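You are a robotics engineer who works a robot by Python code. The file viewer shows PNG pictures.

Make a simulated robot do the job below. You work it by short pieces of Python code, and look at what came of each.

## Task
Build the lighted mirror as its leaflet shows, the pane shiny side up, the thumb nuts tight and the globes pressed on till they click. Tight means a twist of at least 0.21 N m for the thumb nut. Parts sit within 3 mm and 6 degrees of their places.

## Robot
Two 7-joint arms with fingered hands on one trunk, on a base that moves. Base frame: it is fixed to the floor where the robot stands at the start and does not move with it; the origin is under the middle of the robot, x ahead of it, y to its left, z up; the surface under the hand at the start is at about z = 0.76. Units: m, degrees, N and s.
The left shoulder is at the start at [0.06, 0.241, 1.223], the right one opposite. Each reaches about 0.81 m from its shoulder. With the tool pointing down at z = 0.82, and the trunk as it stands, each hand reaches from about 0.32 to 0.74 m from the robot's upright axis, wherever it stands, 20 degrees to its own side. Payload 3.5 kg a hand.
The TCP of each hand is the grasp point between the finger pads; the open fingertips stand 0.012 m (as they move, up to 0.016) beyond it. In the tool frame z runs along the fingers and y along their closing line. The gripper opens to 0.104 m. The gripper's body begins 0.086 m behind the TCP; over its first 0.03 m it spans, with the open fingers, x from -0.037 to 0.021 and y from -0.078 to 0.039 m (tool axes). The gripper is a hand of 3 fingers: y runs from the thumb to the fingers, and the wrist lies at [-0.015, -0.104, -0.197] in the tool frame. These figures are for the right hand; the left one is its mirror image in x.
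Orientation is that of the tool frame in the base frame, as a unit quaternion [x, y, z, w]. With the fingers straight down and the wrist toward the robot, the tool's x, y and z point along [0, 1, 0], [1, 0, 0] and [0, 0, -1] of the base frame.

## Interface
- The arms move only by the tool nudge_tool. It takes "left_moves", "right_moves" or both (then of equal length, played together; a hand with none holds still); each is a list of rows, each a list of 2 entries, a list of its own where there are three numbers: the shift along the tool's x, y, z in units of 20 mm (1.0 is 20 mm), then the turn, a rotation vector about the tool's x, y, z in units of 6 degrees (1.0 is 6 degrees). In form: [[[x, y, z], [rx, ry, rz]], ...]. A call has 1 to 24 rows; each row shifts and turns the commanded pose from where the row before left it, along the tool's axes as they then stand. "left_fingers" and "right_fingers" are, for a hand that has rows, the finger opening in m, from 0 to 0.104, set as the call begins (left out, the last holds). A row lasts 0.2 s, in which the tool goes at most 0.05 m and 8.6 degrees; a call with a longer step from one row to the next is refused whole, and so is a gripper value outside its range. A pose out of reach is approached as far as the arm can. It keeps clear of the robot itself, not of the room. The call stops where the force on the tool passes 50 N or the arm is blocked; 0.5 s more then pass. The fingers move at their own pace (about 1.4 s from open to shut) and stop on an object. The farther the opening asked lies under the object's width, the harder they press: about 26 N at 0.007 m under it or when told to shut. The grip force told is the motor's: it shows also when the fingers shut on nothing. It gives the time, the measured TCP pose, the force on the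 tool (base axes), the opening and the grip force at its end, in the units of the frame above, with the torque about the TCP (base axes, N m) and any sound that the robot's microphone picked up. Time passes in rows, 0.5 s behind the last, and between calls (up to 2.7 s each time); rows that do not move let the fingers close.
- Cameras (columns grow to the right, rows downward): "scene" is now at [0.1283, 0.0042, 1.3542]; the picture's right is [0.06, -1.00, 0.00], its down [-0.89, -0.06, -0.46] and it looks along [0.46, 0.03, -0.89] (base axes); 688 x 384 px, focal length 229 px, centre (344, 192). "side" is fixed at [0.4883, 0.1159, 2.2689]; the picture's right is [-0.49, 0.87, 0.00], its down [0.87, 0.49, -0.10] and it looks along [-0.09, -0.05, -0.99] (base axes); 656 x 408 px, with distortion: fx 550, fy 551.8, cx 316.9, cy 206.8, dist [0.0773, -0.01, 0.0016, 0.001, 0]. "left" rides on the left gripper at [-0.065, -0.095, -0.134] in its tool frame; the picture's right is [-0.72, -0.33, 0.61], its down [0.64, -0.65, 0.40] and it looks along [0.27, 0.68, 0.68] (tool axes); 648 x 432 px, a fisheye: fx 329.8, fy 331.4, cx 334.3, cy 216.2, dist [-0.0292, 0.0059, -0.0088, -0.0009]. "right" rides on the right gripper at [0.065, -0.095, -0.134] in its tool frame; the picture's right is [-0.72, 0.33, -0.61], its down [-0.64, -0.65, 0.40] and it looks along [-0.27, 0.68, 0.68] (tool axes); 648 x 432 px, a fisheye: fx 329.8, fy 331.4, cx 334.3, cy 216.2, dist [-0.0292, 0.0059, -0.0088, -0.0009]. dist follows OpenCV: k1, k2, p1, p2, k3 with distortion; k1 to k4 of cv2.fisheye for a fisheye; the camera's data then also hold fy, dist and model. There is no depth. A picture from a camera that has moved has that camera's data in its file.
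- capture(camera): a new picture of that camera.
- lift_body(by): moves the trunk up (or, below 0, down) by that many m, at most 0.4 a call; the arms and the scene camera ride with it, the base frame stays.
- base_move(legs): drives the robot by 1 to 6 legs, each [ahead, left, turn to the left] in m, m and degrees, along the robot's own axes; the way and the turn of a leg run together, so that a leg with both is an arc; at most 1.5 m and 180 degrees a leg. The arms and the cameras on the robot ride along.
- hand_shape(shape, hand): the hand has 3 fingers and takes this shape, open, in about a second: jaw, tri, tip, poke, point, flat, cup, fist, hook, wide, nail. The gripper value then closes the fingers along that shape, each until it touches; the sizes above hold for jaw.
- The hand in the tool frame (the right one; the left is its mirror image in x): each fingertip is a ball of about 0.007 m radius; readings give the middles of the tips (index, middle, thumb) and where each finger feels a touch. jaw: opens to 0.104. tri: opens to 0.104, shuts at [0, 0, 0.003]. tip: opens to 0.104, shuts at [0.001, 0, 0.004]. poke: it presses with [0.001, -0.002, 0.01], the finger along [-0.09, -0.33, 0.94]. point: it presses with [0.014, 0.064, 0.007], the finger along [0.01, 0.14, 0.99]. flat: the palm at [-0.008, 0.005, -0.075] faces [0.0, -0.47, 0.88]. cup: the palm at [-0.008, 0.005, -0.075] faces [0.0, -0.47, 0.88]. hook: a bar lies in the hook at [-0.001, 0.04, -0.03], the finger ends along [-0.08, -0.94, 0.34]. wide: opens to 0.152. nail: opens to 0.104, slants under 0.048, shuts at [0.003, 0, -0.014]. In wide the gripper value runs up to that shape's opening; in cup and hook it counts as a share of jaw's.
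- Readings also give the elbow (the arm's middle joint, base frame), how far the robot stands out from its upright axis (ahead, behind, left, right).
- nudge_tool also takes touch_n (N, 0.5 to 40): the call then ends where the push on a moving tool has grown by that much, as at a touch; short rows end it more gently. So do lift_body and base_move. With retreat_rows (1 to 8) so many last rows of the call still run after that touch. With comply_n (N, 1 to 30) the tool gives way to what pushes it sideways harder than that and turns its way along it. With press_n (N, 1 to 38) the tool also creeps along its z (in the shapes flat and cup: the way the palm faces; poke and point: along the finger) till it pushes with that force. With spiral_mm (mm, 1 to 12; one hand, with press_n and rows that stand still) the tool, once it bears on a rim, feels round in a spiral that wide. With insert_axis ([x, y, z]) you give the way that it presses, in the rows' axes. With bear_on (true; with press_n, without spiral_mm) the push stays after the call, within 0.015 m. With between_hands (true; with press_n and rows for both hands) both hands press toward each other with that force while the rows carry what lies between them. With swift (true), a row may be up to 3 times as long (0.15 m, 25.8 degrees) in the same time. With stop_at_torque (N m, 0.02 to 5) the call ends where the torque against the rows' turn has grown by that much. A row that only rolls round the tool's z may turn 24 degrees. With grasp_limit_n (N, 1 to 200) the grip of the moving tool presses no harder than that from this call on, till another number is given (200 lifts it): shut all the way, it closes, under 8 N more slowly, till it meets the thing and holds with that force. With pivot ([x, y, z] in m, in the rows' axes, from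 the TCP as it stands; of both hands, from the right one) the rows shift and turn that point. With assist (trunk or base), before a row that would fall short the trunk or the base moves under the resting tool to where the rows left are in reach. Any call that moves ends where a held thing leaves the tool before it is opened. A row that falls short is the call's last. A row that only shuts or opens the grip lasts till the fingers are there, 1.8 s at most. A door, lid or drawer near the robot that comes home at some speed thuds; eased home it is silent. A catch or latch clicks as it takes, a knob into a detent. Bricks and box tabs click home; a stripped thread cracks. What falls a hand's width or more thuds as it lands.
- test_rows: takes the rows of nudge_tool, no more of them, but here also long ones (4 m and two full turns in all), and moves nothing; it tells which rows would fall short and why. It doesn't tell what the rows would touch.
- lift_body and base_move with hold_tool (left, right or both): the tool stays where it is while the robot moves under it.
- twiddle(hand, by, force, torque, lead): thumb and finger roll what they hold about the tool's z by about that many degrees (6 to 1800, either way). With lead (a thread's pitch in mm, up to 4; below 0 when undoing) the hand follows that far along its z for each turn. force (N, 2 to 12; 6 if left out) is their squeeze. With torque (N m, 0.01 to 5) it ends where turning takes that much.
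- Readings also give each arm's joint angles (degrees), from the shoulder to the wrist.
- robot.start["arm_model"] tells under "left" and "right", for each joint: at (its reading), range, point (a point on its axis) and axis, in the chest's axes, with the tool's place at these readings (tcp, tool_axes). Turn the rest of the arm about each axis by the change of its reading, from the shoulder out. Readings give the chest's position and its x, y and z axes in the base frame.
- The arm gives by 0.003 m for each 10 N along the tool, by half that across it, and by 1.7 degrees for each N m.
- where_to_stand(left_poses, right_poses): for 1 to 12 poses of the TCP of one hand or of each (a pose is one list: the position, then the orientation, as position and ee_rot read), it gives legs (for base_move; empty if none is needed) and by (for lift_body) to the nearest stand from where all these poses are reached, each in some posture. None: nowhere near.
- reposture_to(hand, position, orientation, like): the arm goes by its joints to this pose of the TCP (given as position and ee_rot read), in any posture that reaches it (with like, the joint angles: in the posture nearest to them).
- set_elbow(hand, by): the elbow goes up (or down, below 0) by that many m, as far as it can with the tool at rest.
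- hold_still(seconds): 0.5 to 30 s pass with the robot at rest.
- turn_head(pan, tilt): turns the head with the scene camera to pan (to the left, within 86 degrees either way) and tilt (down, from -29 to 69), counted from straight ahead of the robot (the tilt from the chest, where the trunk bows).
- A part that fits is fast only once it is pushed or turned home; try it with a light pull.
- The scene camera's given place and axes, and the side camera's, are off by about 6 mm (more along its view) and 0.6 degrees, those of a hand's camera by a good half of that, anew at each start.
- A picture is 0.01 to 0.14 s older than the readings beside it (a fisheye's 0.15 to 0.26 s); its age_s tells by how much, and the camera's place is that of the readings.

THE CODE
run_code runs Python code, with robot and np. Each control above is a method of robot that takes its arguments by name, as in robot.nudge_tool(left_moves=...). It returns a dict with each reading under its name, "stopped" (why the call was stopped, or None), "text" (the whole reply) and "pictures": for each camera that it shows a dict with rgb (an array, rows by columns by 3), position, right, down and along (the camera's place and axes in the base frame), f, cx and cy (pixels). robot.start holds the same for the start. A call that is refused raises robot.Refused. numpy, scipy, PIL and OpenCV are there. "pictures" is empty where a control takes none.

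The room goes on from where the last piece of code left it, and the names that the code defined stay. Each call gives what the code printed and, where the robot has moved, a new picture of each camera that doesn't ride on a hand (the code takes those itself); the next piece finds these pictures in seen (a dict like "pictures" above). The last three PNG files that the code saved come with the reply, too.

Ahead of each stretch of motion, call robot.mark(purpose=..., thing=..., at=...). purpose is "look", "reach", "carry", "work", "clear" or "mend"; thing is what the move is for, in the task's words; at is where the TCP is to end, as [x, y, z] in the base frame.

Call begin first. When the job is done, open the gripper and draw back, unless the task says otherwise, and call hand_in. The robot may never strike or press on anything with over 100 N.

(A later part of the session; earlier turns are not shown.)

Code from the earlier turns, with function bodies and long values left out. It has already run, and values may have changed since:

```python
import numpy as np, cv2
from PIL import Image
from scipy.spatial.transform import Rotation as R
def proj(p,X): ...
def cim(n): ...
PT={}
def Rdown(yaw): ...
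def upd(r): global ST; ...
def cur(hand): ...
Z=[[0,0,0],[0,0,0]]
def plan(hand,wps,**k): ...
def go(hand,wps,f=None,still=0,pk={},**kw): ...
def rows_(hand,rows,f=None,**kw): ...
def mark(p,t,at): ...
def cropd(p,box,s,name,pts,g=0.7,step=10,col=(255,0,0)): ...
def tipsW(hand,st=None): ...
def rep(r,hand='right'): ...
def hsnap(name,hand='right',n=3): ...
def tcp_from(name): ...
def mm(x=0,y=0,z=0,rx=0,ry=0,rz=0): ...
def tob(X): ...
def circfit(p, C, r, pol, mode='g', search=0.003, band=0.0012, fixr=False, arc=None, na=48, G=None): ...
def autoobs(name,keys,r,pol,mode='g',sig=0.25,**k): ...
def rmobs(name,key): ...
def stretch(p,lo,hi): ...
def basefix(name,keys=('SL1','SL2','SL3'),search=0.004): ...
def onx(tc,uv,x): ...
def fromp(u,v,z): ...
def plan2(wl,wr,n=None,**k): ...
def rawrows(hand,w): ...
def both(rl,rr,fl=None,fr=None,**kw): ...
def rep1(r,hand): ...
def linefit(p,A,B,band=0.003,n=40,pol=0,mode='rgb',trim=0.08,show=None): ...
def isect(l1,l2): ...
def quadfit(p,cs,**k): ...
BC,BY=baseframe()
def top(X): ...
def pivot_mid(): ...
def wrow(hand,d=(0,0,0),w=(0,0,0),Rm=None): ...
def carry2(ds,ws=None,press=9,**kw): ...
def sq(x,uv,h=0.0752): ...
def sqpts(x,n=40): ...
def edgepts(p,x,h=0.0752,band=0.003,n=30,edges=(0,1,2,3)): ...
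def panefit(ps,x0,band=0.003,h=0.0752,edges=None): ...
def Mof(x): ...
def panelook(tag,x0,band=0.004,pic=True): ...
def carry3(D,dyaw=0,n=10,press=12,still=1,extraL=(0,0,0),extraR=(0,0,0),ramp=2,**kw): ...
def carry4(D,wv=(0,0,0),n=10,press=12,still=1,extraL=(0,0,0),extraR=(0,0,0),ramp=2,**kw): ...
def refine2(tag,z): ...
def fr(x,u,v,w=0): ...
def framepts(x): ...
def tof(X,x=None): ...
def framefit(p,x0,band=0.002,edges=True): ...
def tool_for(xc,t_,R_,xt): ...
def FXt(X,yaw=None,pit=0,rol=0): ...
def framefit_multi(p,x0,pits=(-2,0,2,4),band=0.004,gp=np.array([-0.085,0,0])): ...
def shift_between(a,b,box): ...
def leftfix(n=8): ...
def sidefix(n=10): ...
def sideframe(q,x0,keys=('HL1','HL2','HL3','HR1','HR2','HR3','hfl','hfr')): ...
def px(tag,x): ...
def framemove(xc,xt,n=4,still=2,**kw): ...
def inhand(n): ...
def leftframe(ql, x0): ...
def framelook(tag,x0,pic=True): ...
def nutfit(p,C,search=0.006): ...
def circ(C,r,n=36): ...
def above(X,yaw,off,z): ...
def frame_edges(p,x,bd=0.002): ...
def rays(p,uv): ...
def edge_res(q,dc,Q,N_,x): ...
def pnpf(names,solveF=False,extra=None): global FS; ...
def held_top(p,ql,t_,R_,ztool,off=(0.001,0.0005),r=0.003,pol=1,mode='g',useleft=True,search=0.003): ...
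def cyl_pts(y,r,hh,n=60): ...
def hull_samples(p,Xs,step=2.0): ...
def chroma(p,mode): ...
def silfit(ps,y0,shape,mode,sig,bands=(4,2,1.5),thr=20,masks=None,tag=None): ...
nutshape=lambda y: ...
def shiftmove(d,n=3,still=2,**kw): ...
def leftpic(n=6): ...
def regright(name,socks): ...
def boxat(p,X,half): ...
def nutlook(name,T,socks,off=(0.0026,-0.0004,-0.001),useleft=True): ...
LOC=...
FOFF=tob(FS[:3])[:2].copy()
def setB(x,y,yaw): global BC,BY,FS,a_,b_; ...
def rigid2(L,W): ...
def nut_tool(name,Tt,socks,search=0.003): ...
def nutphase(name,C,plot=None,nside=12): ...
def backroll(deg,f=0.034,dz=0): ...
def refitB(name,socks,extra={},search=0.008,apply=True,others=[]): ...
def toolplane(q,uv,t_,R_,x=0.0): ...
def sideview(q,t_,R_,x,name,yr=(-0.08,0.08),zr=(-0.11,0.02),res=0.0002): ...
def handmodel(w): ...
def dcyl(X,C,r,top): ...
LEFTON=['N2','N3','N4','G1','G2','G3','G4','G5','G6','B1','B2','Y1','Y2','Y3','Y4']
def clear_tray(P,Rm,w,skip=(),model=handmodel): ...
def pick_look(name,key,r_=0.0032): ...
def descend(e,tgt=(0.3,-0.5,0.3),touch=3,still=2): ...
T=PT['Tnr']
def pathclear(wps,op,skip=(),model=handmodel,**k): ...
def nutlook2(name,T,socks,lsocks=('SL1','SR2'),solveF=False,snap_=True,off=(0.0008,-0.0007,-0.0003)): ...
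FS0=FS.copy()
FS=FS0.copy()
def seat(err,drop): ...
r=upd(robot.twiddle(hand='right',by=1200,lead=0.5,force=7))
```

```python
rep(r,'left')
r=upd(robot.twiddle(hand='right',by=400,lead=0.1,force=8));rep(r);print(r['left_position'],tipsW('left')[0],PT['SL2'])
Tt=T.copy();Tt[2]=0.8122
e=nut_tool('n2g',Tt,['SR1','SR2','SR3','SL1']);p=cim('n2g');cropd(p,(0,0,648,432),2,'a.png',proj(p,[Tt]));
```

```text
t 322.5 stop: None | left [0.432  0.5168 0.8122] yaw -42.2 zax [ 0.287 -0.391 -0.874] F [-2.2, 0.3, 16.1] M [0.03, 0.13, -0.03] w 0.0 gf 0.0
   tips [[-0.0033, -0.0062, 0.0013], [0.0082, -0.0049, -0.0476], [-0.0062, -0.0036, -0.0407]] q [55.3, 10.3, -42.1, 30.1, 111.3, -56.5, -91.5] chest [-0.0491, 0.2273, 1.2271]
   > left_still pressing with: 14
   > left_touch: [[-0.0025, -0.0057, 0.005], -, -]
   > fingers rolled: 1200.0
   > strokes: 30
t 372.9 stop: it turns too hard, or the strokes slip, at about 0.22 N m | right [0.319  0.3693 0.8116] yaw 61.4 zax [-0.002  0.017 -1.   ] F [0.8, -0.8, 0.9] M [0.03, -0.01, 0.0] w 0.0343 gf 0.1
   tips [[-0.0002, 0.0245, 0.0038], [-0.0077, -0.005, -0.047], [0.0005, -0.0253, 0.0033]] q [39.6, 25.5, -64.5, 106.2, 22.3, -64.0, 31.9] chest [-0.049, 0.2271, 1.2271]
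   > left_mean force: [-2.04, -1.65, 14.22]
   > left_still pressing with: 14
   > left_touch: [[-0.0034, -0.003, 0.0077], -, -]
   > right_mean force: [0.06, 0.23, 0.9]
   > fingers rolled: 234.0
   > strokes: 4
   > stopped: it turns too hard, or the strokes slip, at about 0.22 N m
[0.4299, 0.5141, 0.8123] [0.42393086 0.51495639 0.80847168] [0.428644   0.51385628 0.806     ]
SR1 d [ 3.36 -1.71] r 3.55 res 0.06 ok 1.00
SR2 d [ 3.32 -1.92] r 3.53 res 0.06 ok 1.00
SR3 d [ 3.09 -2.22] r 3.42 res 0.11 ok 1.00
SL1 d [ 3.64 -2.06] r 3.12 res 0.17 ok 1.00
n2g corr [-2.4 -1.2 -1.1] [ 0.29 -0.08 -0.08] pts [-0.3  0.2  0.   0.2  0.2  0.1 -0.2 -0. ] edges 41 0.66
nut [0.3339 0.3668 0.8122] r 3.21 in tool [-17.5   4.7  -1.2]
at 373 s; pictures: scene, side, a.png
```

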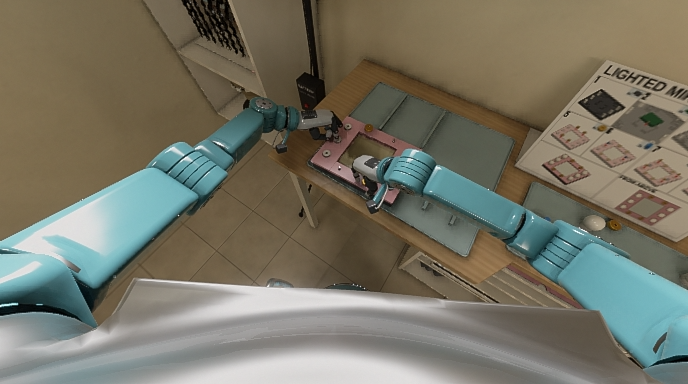

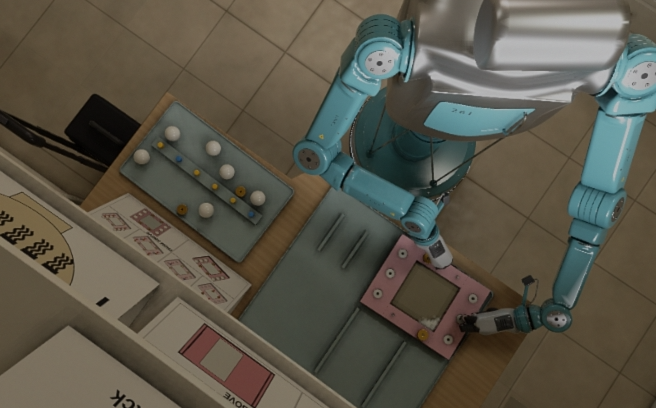

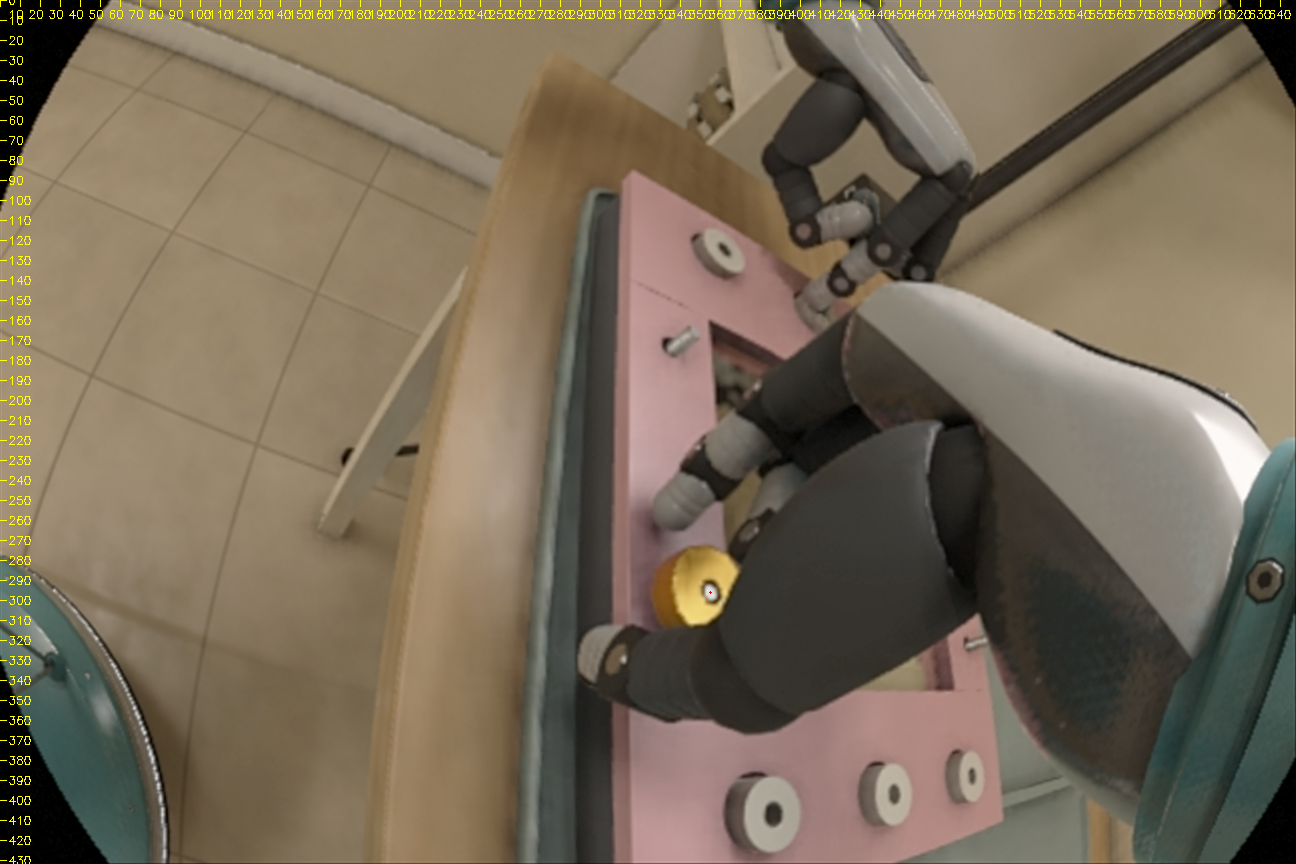

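```python
def sideB(socks,apply=False):
    sp=sidefix(15);W=[];L=[]
    for k in socks:
        o=circfit(sp,PT[k],0.0118,-1,mode='g',search=0.005,band=0.003)
        if o: W.append(o[0]);L.append(LOC[k]);print(k,np.round((o[0]-PT[k])[:2]*1e3,1),'r %.1f'%(o[1]*1e3),end='; ')
    c,yw,e=rigid2(L,W);print('\nB',np.round(c,4),round(yw,2),'now',np.round(BC[:2],4),BY)
    if apply: setB(c[0],c[1],yw)
    return c,yw
sideB(['SL1','SL3','SR1','SR2','SR3'])
d=(e-np.array([0.0003,-0.0003,0.0008]))*1e3;print(d)
mark('work','thumb nut 2',(cur('right')[0]+cur('right')[1]@d/1e3).tolist())
Rr=cur('right')[1];lev=R.from_matrix(Rr.T@Rdown(62)).as_rotvec(degrees=True)*0.7;print(lev)
r=rows_('right',[mm(0,d[1]*.3,d[2]-0.5,*(lev/2)),mm(d[0]*.3,d[1]*.4,0,*(lev/2)),mm(d[0]*.45,d[1]*.3,0,0,0,0),mm(d[0]*.25,0,0.5,0,0,0)]+[Z]*2)
e=nut_tool('n2h',Tt,['SR1','SR2','SR3','SL1']);print(proj(cim('n2h'),Tt));nutphase('n2h',Tt)
```

```text
SL1 [3.  0.4] r 10.6; SL3 [ 3. -0.] r 11.1; SR1 [2.3 1. ] r 10.7; SR2 [ 1.7 -0.2] r 10.7; SR3 [2.2 0.1] r 10.8; 
B [0.4256 0.4072] -3.23 now [0.4231 0.407 ] -2.97
[-17.81681828   5.01842994  -1.95715787]
[ 0.5644318  -0.38873668 -0.4203782 ]
t 374.6 stop: None | right [0.3379 0.3682 0.8149] yaw 61.9 zax [ 0.004  0.007 -1.   ] F [0.7, 0.2, -0.6] M [0.0, 0.01, 0.0] w 0.0342 gf 0.1
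   tips [[-0.0002, 0.0245, 0.0038], [-0.0077, -0.005, -0.047], [0.0005, -0.0253, 0.0033]] q [41.4, 26.2, -63.7, 104.1, 25.5, -62.9, 29.2] chest [-0.0489, 0.2272, 1.2271]
   > left_mean force: [-2.31, -1.27, 14.26]
   > left_still pressing with: 14
   > left_touch: [[-0.0034, -0.0031, 0.0081], -, -]
   > right_mean force: [0.05, -0.17, -0.08]
SR1 d [ 3.31 -1.44] r 3.59 res 0.05 ok 1.00
SR2 d [ 2.74 -1.68] r 3.47 res 0.06 ok 1.00
SR3 d [ 2.13 -2.18] r 3.32 res 0.06 ok 1.00
SL1 d [ 4.28 -2.82] r 3.20 res 0.21 ok 1.00
n2h corr [-2.7 -1.6 -2.1] [ 0.31 -0.06 -0.21] pts [-0.3  0.1  0.   0.2  0.1 -0.  -0.3 -0.1] edges 46 0.28
nut [0.3339 0.3666 0.8122] r 3.20 in tool [ 0.1 -2.5  2.3]
[322.36154354 289.33428701]
n2h {8: (np.float64(0.072), np.float64(13.3)), 10: (np.float64(0.094), np.float64(12.9)), 12: (np.float64(0.164), np.float64(1.0)), 14: (np.float64(0.103), np.float64(-12.2)), 16: (np.float64(0.098), np.float64(-4.6))} 144
at 375 s; pictures: scene, side
```

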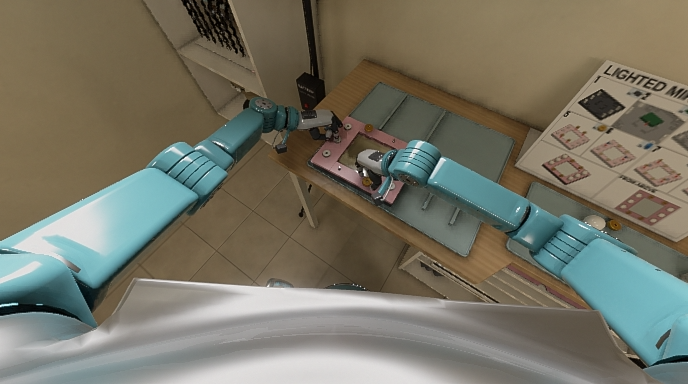

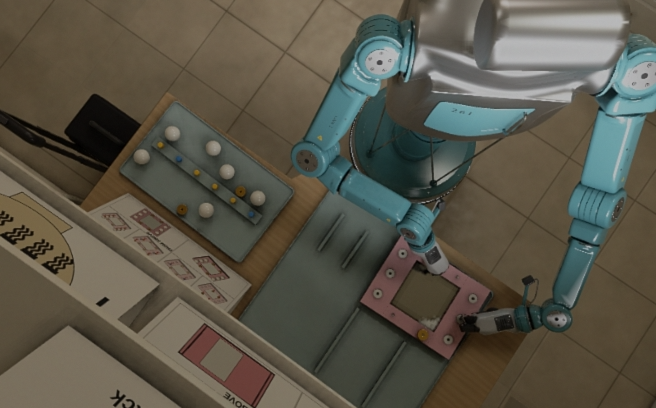

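```python
setB(0.4256,0.4064,-3.2);T=PT['Tnr'];Tt=T.copy();Tt[2]=0.8122
e=nut_tool('n2i',Tt,['SR1','SR2','SR3','SL1'])
def tighten(e,name,Tt,n=18):
    d=(e-np.array([0.0002,-0.0004,0.0005]))*1e3;print('shift',np.round(d,1))
    r=rows_('right',[mm(*d,0,0,0),Z,Z,Z,Z],f=0.0,grasp_limit_n=200)
    Ft=cur('right')[1].T@np.array(r['right_force']);print('F tool',np.round(Ft,1))
    p=hsnap(name+'0',n=5);C=nutphase(name+'0',Tt);print(proj(p,C));A=cropd(p,boxat(p,C,50),6,None,proj(p,[C]))
    if abs(Ft[0])<3:
        r=rows_('right',[mm(0,0,0,0,0,2.5)]*n,stop_at_torque=0.27)
        print('F tool',np.round(cur('right')[1].T@np.array(r['right_force']),1))
    p=hsnap(name,n=5);C=nutphase(name,Tt);print(proj(p,C));B=cropd(p,boxat(p,C,50),6,None,proj(p,[C]));Image.fromarray(np.concatenate([A,B],1)).save('a.png')
    return r
r=tighten(e,'n2j',Tt)
```

```text
SR1 d [ 1.24 -1.11] r 3.60 res 0.05 ok 1.00
SR2 d [ 0.66 -1.1 ] r 3.47 res 0.06 ok 1.00
SR3 d [ 0.07 -1.37] r 3.32 res 0.06 ok 1.00
SL1 d [ 1.27 -2.48] r 3.17 res 0.21 ok 1.00
n2i corr [-1.2 -1.  -0.9] [ 0.21  0.06 -0.07] pts [-0.3  0.1  0.1  0.2  0.1 -0.  -0.2  0. ] edges 47 0.30
nut [0.3362 0.3663 0.8122] r 3.21 in tool [ 0.1 -2.4  2.3]
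shift [-0.1 -2.   1.8]
t 376.1 stop: None | right [0.3366 0.3659 0.8118] yaw 61.9 zax [ 0.002  0.008 -1.   ] F [0.1, -0.5, 0.8] M [0.04, -0.02, -0.05] w 0.0212 gf 25.9
   tips [[-0.0005, 0.0181, 0.0025], [-0.0079, -0.0042, -0.0543], [0.001, -0.0154, 0.0022]] q [41.0, 26.6, -63.7, 104.4, 25.2, -62.6, 29.4] chest [-0.0488, 0.227, 1.2271]
   > left_mean force: [0.38, -0.99, 14.44]
   > left_still pressing with: 14
   > left_touch: [[-0.0048, -0.0048, 0.0076], -, -]
   > right_mean force: [-0.35, -0.7, 0.28]
   > right_touch: [[0.0008, 0.0139, 0.0026], -, [-0.0011, -0.0117, 0.0032]]
F tool [-0.3 -0.4 -0.8]
n2j0 {8: (np.float64(0.212), np.float64(21.6)), 10: (np.float64(0.082), np.float64(2.2)), 12: (np.float64(0.333), np.float64(0.8)), 14: (np.float64(0.037), np.float64(3.9)), 16: (np.float64(0.069), np.float64(9.3))} 103
[326.01280229 283.49100131]
t 379.2 stop: stopped in row 10 (right hand): the torque grew by the amount asked; the commanded pose is now the measured one | right [0.3364 0.3663 0.8114] yaw 39.6 zax [ 0.004  0.009 -1.   ] F [-1.0, -0.4, 0.7] M [0.01, 0.0, 0.18] w 0.0202 gf 25.9
   tips [[-0.0005, 0.0181, 0.0025], [-0.0082, -0.0029, -0.0586], [-0.003, -0.0164, 0.0017]] q [35.0, 19.9, -60.3, 105.7, 7.2, -76.3, 49.3] chest [-0.0489, 0.2272, 1.2271]
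   > left_still pressing with: 14
   > left_touch: [[-0.0041, -0.0032, 0.0081], -, -]
   > right_touch: [[-0.0005, 0.0144, 0.003], -, [-0.0022, -0.0121, 0.002]]
   > stopped in row 10 (right hand): the torque grew by the amount asked; the commanded pose is now the measured one
F tool [ 0.3 -1.  -0.7]
n2j {8: (np.float64(0.122), np.float64(-8.5)), 10: (np.float64(0.097), np.float64(14.8)), 12: (np.float64(0.172), np.float64(1.9)), 14: (np.float64(0.128), np.float64(-5.9)), 16: (np.float64(0.104), np.float64(-7.2))} 119
[327.11231877 284.5500816 ]
at 379 s; pictures: scene, side, a.png
```

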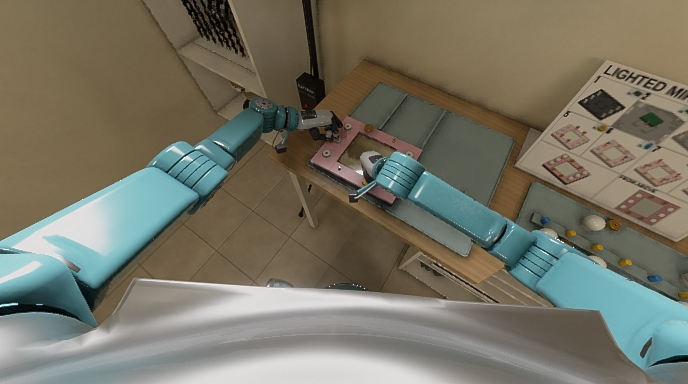

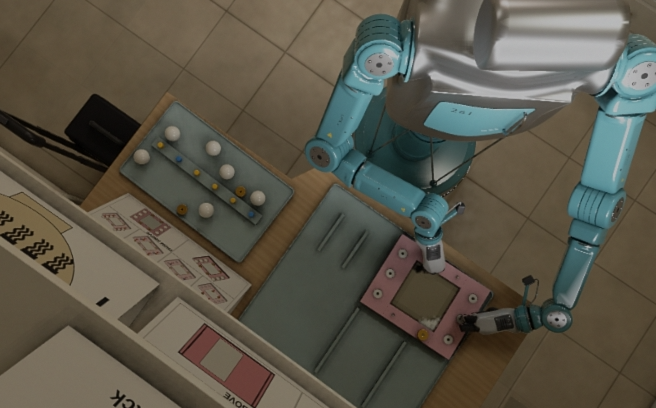

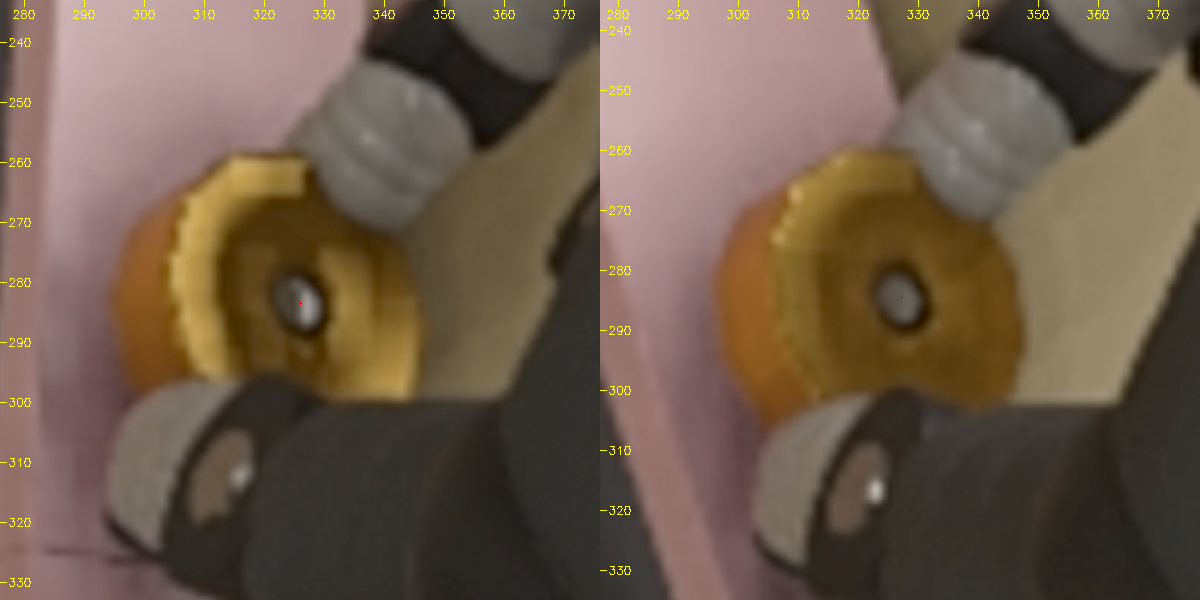

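```python
r=rows_('right',[mm(0,0,0,0,0,2.0)]*6,stop_at_torque=0.11)
p=hsnap('n2k',n=5);C=nutphase('n2k',Tt);print(proj(p,C));cropd(p,boxat(p,C,50),6,'a.png',proj(p,[C]));print('F tool',np.round(cur('right')[1].T@np.array(r['right_force']),1))
```

```text
t 380.3 stop: stopped in row 3 (right hand): the torque grew by the amount asked; the commanded pose is now the measured one | right [0.3367 0.3663 0.8118] yaw 37.0 zax [-0.002  0.014 -1.   ] F [-0.2, 0.3, -0.1] M [0.06, -0.01, 0.3] w 0.0205 gf 26.0
   tips [[-0.0005, 0.0181, 0.0025], [-0.0082, -0.0029, -0.0586], [-0.003, -0.0164, 0.0017]] q [34.4, 19.2, -59.6, 105.7, 6.1, -77.6, 51.1] chest [-0.0488, 0.2273, 1.227]
   > left_still pressing with: 14
   > left_touch: [[-0.0041, -0.0033, 0.0079], -, -]
   > right_touch: [[-0.0008, 0.014, 0.0031], -, [-0.0027, -0.0126, 0.0022]]
   > stopped in row 3 (right hand): the torque grew by the amount asked; the commanded pose is now the measured one
n2k {8: (np.float64(0.141), np.float64(-2.0)), 10: (np.float64(0.105), np.float64(14.3)), 12: (np.float64(0.193), np.float64(1.5)), 14: (np.float64(0.036), np.float64(-1.5)), 16: (np.float64(0.022), np.float64(-9.4))} 119
[325.83453465 284.5390102 ]
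F tool [0.4 0.  0.1]
at 380 s; pictures: scene, side, a.png
```

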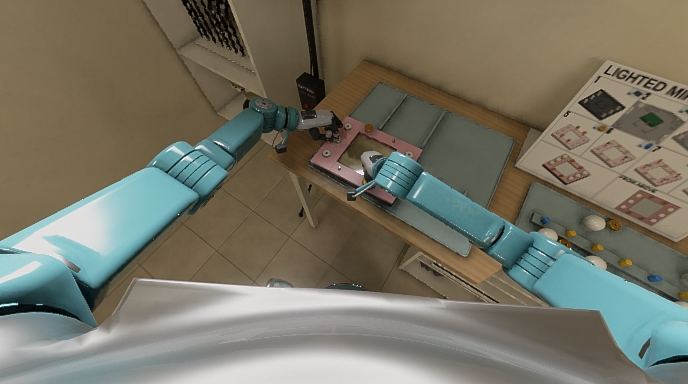

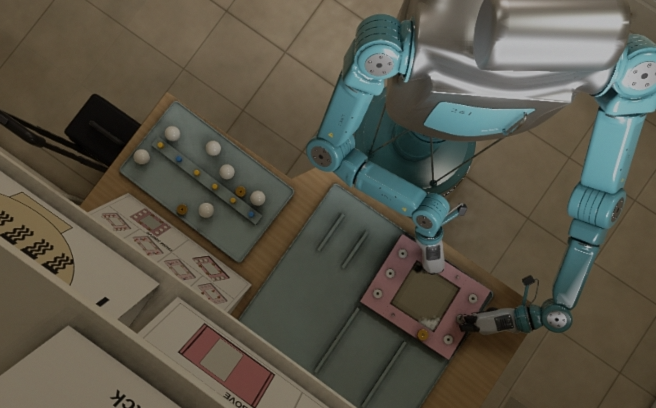

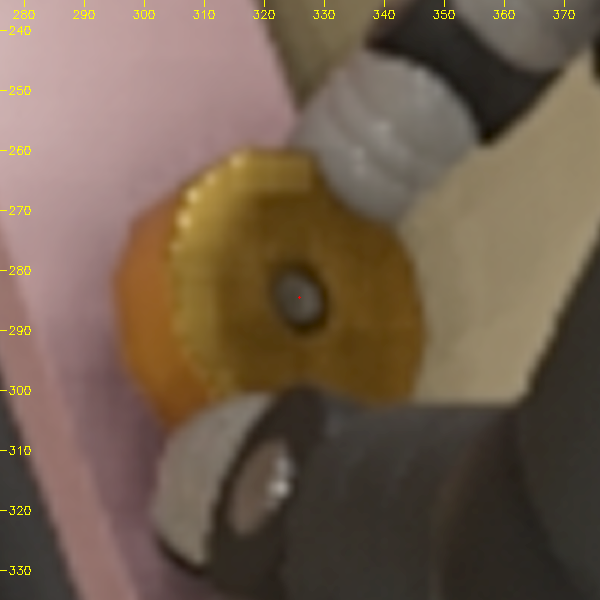

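```python
LEFTON.remove('N3')
pr,Rr=cur('right');P4=PT['N4'].copy();P4[2]=0.803
wps=[(pr+[0,0,0.04],36),(np.array([0.42,0.15,0.865]),-10),(np.array([P4[0]-0.006,P4[1]+0.010,0.858]),-94),(P4,-97)]
pk=dict(v=0.045,w=8.3,blend=0.035)
print(pathclear(wps,0.034,**pk));rows=[mm(0,0,-0.5,0,0,0)]+plan('right',wps,**pk)+[Z]*2;print(len(rows))
print(robot.test_rows(right_moves=rows)['text'])
mark('reach','thumb nut 3',P4.tolist())
r=rows_('right',rows,f=0.034)
e=pick_look('n3a','N4')
```

```text
((16.5, 'N4', 'ix'), [0.545, -0.27, 0.803])
23
every row is in reach
right fingertips at the last pose, as now bent (base frame): [[0.537, -0.29, 0.799], [0.532, -0.268, 0.861], [0.538, -0.256, 0.8]]
t 385.9 stop: None | right [ 0.5386 -0.2721  0.8006] yaw -97.5 zax [-0.002  0.    -1.   ] F [0.5, 0.1, 0.1] M [-0.01, 0.01, 0.0] w 0.0359 gf 0.1
   tips [[0.0005, 0.0243, 0.0041], [-0.0085, -0.0048, -0.0472], [-0.0012, -0.0249, 0.0031]] q [32.2, 47.6, -4.7, 48.4, 7.8, -87.7, 98.1] chest [-0.0489, 0.2272, 1.2276]
   > left_mean force: [-0.85, -1.86, 13.84]
   > left_still pressing with: 14
   > left_touch: [[-0.0043, -0.0028, 0.0078], -, -]
   > right_mean force: [0.01, -0.1, -0.33]
N4 [ 0.5464 -0.2685  0.7779] r 3.02 tool [ 5.8 -3.8 24. ]
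at 386 s; pictures: scene, side, a.png
```

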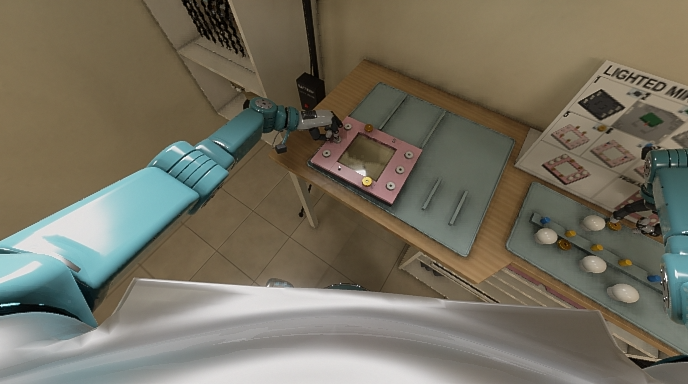

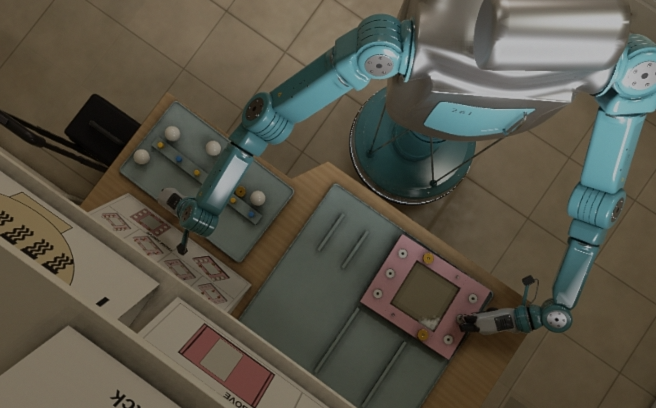

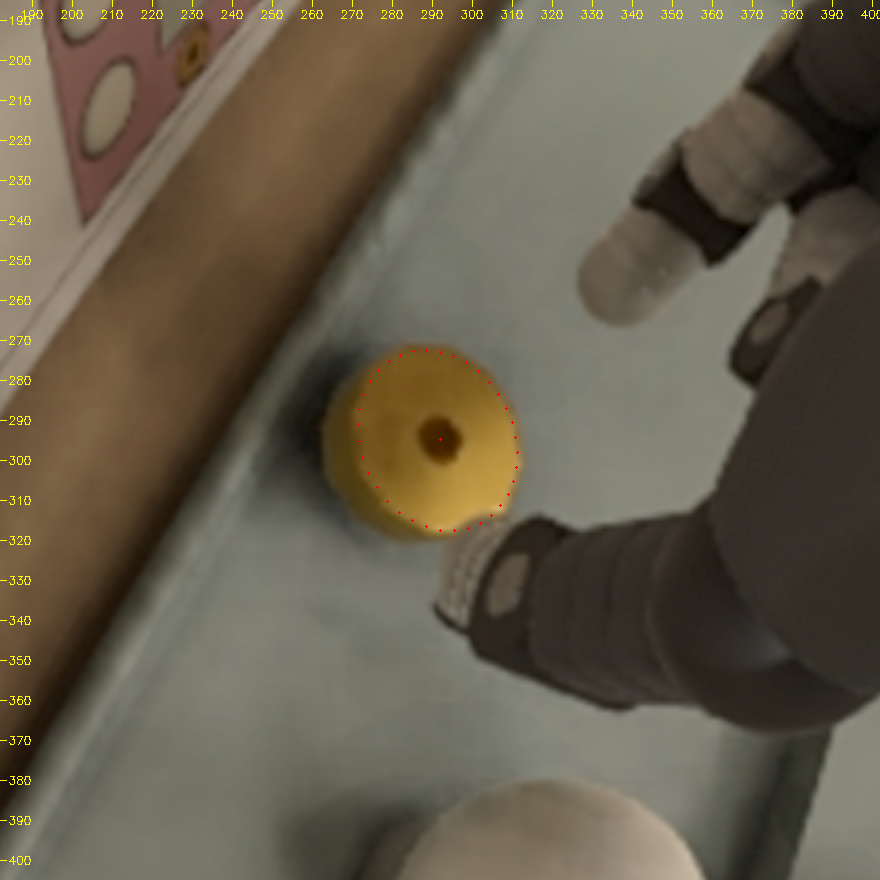

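```python
mark('reach','thumb nut 3',[0.5455,-0.2695,0.7785])
r=descend(e+np.array([0.0008,0,0]))
e=pick_look('n3b','N4')
```

```text
t 387.4 stop: None | right [ 0.5462 -0.2689  0.7787] yaw -97.3 zax [-0.002  0.    -1.   ] F [0.5, 0.8, -0.2] M [-0.03, -0.05, 0.0] w 0.0359 gf 0.1
   tips [[0.0005, 0.0243, 0.0041], [-0.0085, -0.0048, -0.0472], [-0.0012, -0.0249, 0.0031]] q [38.2, 44.6, -7.5, 37.3, 4.9, -81.0, 98.1] chest [-0.0489, 0.2272, 1.2276]
   > left_mean force: [-0.73, -1.52, 13.11]
   > left_still pressing with: 14
   > left_touch: [[-0.004, -0.003, 0.0084], -, -]
   > right_mean force: [-0.26, 0.0, -0.13]
N4 [ 0.5454 -0.2683  0.7779] r 3.01 tool [-2.2  1.6  1.6]
at 387 s; pictures: scene, side, a.png
```

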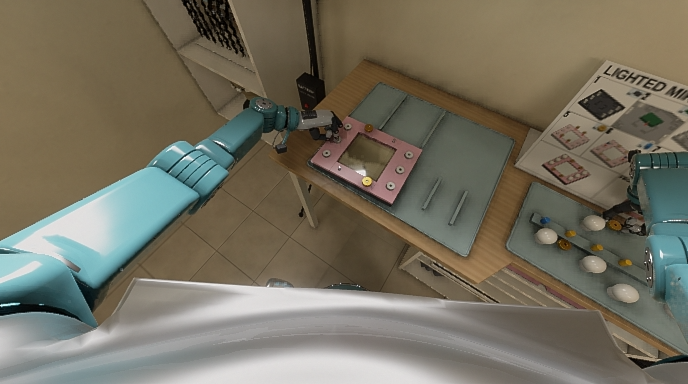

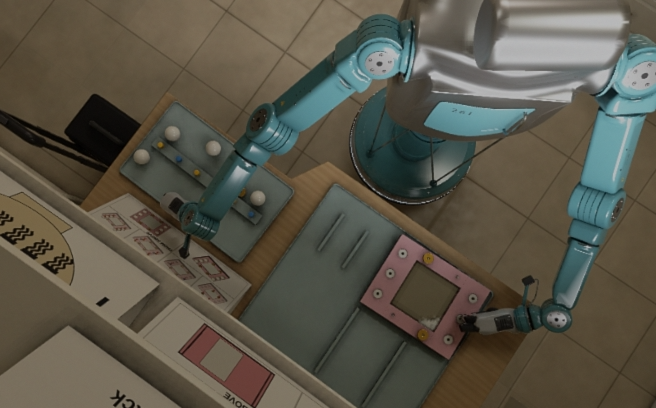

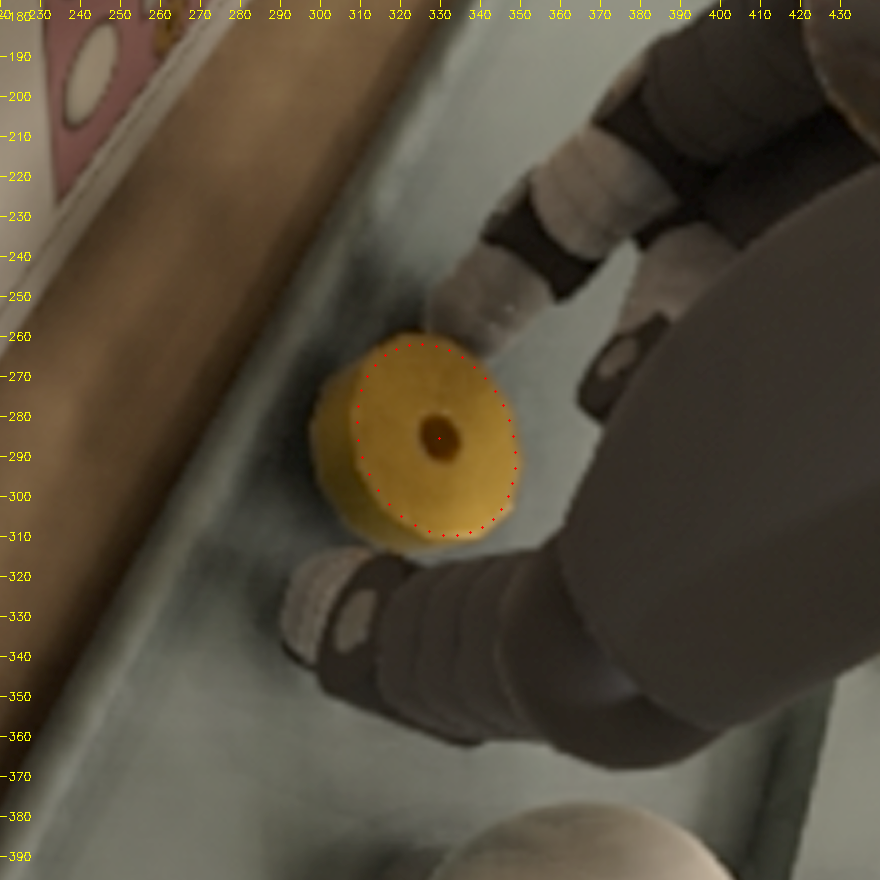

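```python
r=rows_('right',[mm(-2.3,1.6,0.8,0,0,0),Z,Z,Z],f=0.015,grasp_limit_n=10)
e=pick_look('n3c','N4')
assert 0.02<r['right_grip_width']<0.03 and abs(e[0])<0.0025
LEFTON.remove('N4')
pr,Rr=cur('right');T=PT['Tfr']
Ph=above(T,50,(e[0],e[1]),0.832)
wps=[(pr+[-0.002,0,0.06],-87),(np.array([0.50,-0.12,0.862]),-52),(Ph+[0,-0.03,0.025],44),(Ph,50)]
print(pathclear(wps,0.026,**pk),len(plan('right',wps,**pk)))
mark('carry','thumb nut 3',Ph.tolist())
r=go('right',wps,still=2,pk=pk)
y,h=nutlook2('n3d',T,['SL1','SL3'],lsocks=('SL1',))
```

```text
t 388.7 stop: None | right [ 0.5441 -0.2707  0.7781] yaw -97.5 zax [-0.002  0.002 -1.   ] F [-1.0, -0.1, 2.2] M [0.01, -0.01, 0.02] w 0.0226 gf 9.8
   tips [[0.001, 0.019, 0.0033], [-0.0083, -0.0039, -0.0537], [0.0011, -0.0191, 0.0034]] q [37.1, 44.9, -7.0, 38.5, 5.3, -81.4, 98.2] chest [-0.0491, 0.2273, 1.2276]
   > left_mean force: [-0.2, -1.73, 13.41]
   > left_still pressing with: 14
   > left_touch: [[-0.004, -0.003, 0.0078], -, -]
   > right_mean force: [-0.08, 0.19, 1.43]
   > right_touch: [[0.0004, 0.0139, 0.0046], -, [0.0006, -0.0144, 0.0036]]
N4 [ 0.5456 -0.2685  0.7779] r 2.94 tool [ 0.8 -0.5  0.2]
((7.4, 'rim', 'ix'), [0.544, -0.271, 0.784]) 20
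t 393.4 stop: None | right [0.5122 0.3574 0.8312] yaw 49.7 zax [-0.003 -0.003 -1.   ] F [0.1, 0.4, -0.5] M [-0.03, 0.03, -0.04] w 0.0211 gf 9.6
   tips [[0.0009, 0.0182, 0.0033], [-0.0078, -0.0028, -0.0578], [0.0, -0.018, 0.0029]] q [50.0, 18.4, -46.8, 72.5, 35.0, -58.6, 10.8] chest [-0.049, 0.2271, 1.2274]
   > left_mean force: [-1.18, -2.89, 14.56]
   > left_still pressing with: 14
   > left_touch: [[-0.0036, -0.0033, 0.0077], -, -]
   > right_mean force: [-0.07, 0.08, -0.51]
   > right_touch: [[-0.0012, 0.0145, 0.0048], -, [0.0002, -0.0123, 0.0032]]
SL1 d [ 1.91 -0.75] r 3.46 res 0.06 ok 1.00
SL3 d [ 1.37 -1.24] r 3.32 res 0.07 ok 1.00
SL1 d [0.94 1.92] r 3.75 res 0.06 ok 1.00
n3d corr [-1.4 -1.4  0.1] [ 0.11 -0.04 -0.13] pts [-0.7  0.2  0.4  0.4] edges 63 0.26
n3dl corr [ 2.  -1.3  1. ] [ 0.08 -0.13 -0.02] pts [0.4 0.6] edges 57 0.64
nut [ 0.5107  0.3597  0.8317 -3.7607  3.1284  0.0132  0.0095] sd [0.3 0.1 0.3] [1.  1.4] tool [ 1.6 -0.3 -0.8] err [ 0.2  3.1 20.7] hole err [-0.3  2.8 20.7]
at 393 s; pictures: scene, side, a.png
```

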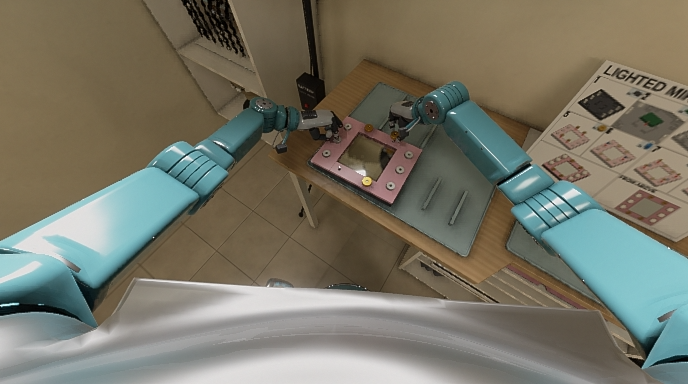

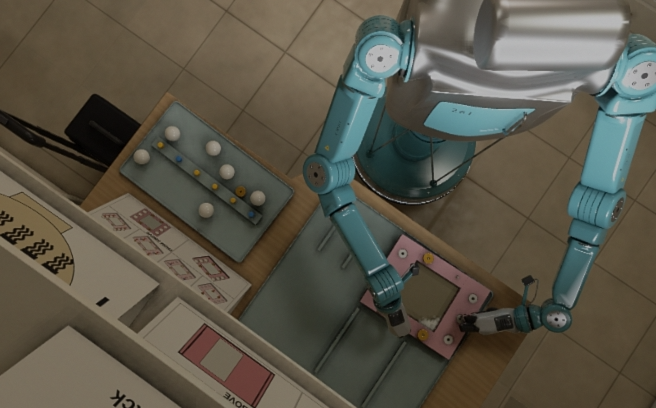

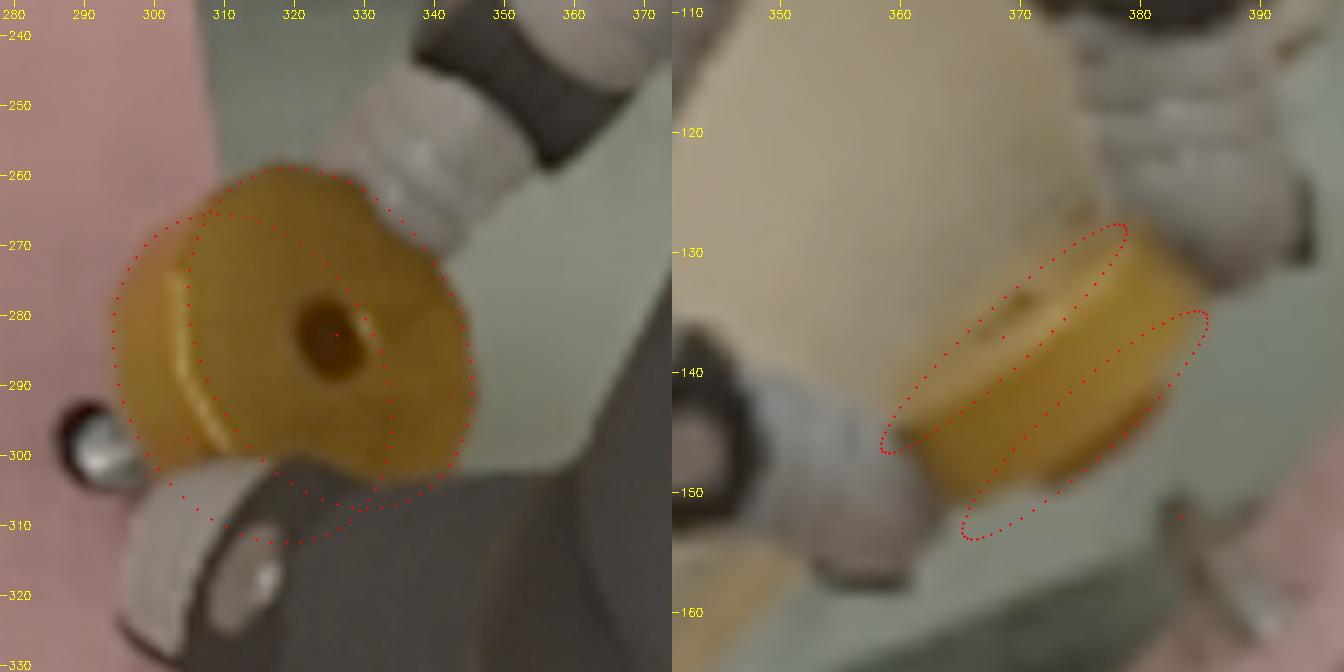

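```python
mark('carry','thumb nut 3',[0.5123,0.3547,0.8158])
r=seat([-0.0001,0.0027],0.002)
y,h=nutlook2('n3e',T,['SL1','SL3'],lsocks=('SL1',))
```

```text
t 396.1 stop: None | right [0.5127 0.3554 0.8186] yaw 49.8 zax [ 0.  0. -1.] F [1.5, 1.7, 0.9] M [0.01, -0.01, -0.02] w 0.0227 gf 10.0
   tips [[0.0009, 0.0182, 0.0033], [-0.0078, -0.0028, -0.0578], [0.0004, -0.0178, 0.0021]] q [49.0, 18.3, -46.9, 71.2, 34.6, -56.4, 10.2] chest [-0.0488, 0.2281, 1.2264]
   > left_mean force: [-1.29, -2.02, 14.61]
   > left_still pressing with: 14
   > left_touch: [[-0.0048, -0.0073, 0.0049], -, -]
   > right_mean force: [0.36, 0.66, 0.26]
   > right_touch: [[-0.0008, 0.0133, 0.0037], -, [0.0004, -0.0125, 0.0027]]
SL1 d [ 0.79 -2.06] r 3.43 res 0.05 ok 1.00
SL3 d [ 0.26 -2.32] r 3.28 res 0.13 ok 1.00
SL1 d [0.78 2.62] r 3.68 res 0.06 ok 1.00
n3e corr [-0.4 -1.2  0.3] [ 0.16 -0.09  0.04] pts [-0.   0.2  0.2  0. ] edges 40 0.32
n3el corr [ 1.4 -1.8 -0.7] [ 0.25 -0.   -0.04] pts [0.2 0.4] edges 36 0.48
nut [ 0.5112  0.3563  0.8193 -2.6512  3.944   0.0131  0.0097] sd [0.2 0.1 0.3] [1.  1.4] tool [ 1.2  0.1 -1. ] err [ 0.8 -0.3  8.3] hole err [ 0.3 -0.8  8.3]
at 396 s; pictures: scene, side, a.png
```

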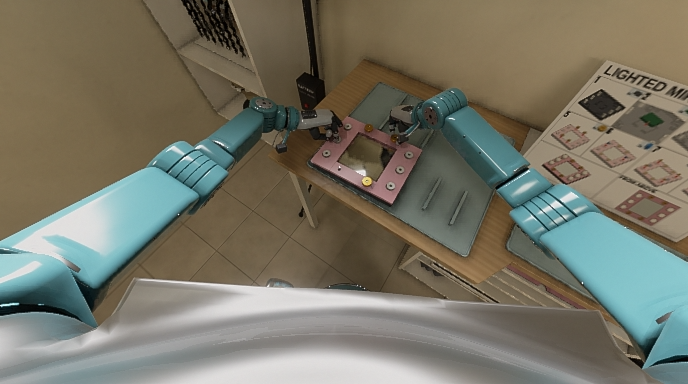

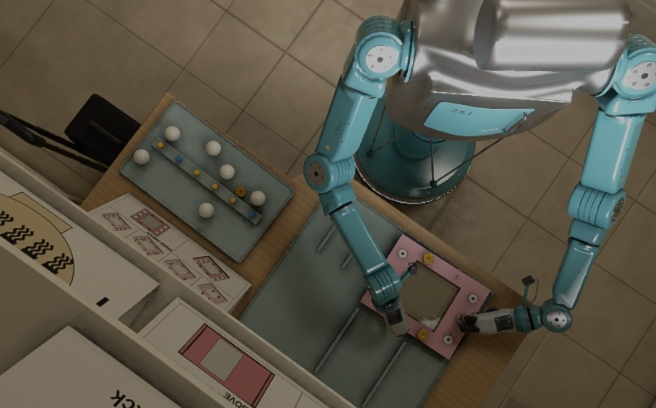

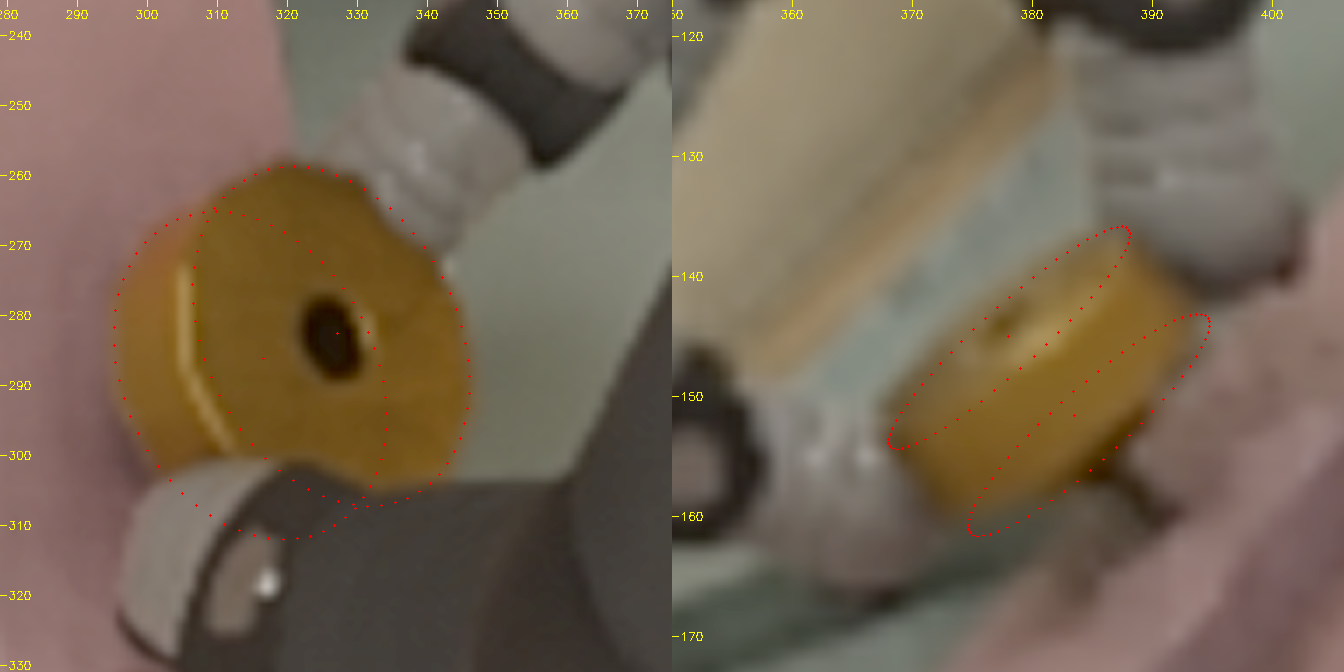

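```python
r=rows_('right',[Z]*5,press_n=3)
y,h=nutlook2('n3f',T,['SL1','SL3'],lsocks=('SL1',))
if y[2]<0.8172:
    mark('work','thumb nut 3',[0.5123,0.3547,0.813])
    r=upd(robot.twiddle(hand='right',by=1200,lead=0.5,force=8,torque=0.06));rep(r)
    y,h=nutlook2('n3g',T,['SL1','SL3'],lsocks=('SL1',))
```

```text
t 397.5 stop: None | right [0.5128 0.3552 0.8149] yaw 49.7 zax [ 0.003  0.001 -1.   ] F [0.7, 1.9, 3.8] M [0.07, -0.02, -0.01] w 0.023 gf 10.1
   tips [[0.0009, 0.0182, 0.0033], [-0.0078, -0.0028, -0.0578], [0.0004, -0.0178, 0.0021]] q [48.8, 18.1, -46.9, 70.5, 34.5, -55.7, 10.0] chest [-0.0489, 0.2281, 1.2269]
   > left_mean force: [-0.68, -1.82, 13.91]
   > left_still pressing with: 14
   > left_touch: [[-0.0043, -0.0028, 0.0081], -, -]
   > right_mean force: [1.11, 1.41, 1.46]
   > right_touch: [[-0.0013, 0.0144, 0.0034], -, [0.0007, -0.013, 0.0021]]
SL1 d [ 0.59 -1.94] r 3.46 res 0.05 ok 1.00
SL3 d [ 0.62 -2.1 ] r 3.41 res 0.07 ok 1.00
SL1 d [0.64 0.33] r 3.76 res 0.06 ok 1.00
n3f corr [-0.7 -1.2  0.6] [ 0.15 -0.09  0.08] pts [ 0.1  0.1 -0.  -0.1] edges 37 0.22
n3fl corr [ 1.1 -0.3  0.8] [ 0.   -0.18 -0.03] pts [0.4 0.6] edges 56 0.59
nut [ 0.5105  0.3563  0.8167 -2.3587  0.5738  0.013   0.0094] sd [0.2 0.1 0.2] [0.9 1.3] tool [ 1.8 -0.7 -2.2] err [ 0.1 -0.3  5.7] hole err [-0.2 -0.7  5.7]
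t 454.9 stop: the twist at the wrist rose to the torque asked for | right [0.5128 0.3548 0.8109] yaw 49.8 zax [ 0.  0. -1.] F [0.4, 0.1, 1.3] M [-0.03, 0.03, -0.04] w 0.0315 gf 0.1
   tips [[0.0015, 0.0218, 0.0038], [-0.0076, -0.0032, -0.0503], [0.001, -0.0234, 0.0024]] q [48.7, 18.0, -47.0, 70.0, 34.5, -55.4, 9.8] chest [-0.049, 0.2281, 1.2269]
   > left_still pressing with: 14
   > left_touch: [[-0.0034, -0.0036, 0.0079], -, -]
   > fingers rolled: 1169.0
   > strokes: 29
   > stopped: the twist at the wrist rose to the torque asked for
SL1 d [1.67 0.1 ] r 3.43 res 0.01 ok 1.00
SL3 d [ 1.7  -0.27] r 3.42 res 0.09 ok 1.00
SL1 d [-0.68  2.15] r 3.71 res 0.06 ok 1.00
n3g corr [-1.6 -1.4  0.5] [ 0.05 -0.03 -0.16] pts [-0.7  0.1  0.4  0.4] edges 60 0.33
n3gl corr [ 0.6 -1.4  0.5] [ 0.15 -0.15 -0.15] pts [0.3 0.6] edges 56 0.47
nut [ 0.5104  0.3578  0.8128 -0.946   1.7948  0.0131  0.0096] sd [0.2 0.1 0.2] [0.8 1.3] tool [ 1.9  0.  -1.9] err [-0.1  1.2  1.8] hole err [-0.9  1.   1.8]
at 455 s; pictures: scene, side, a.png
```

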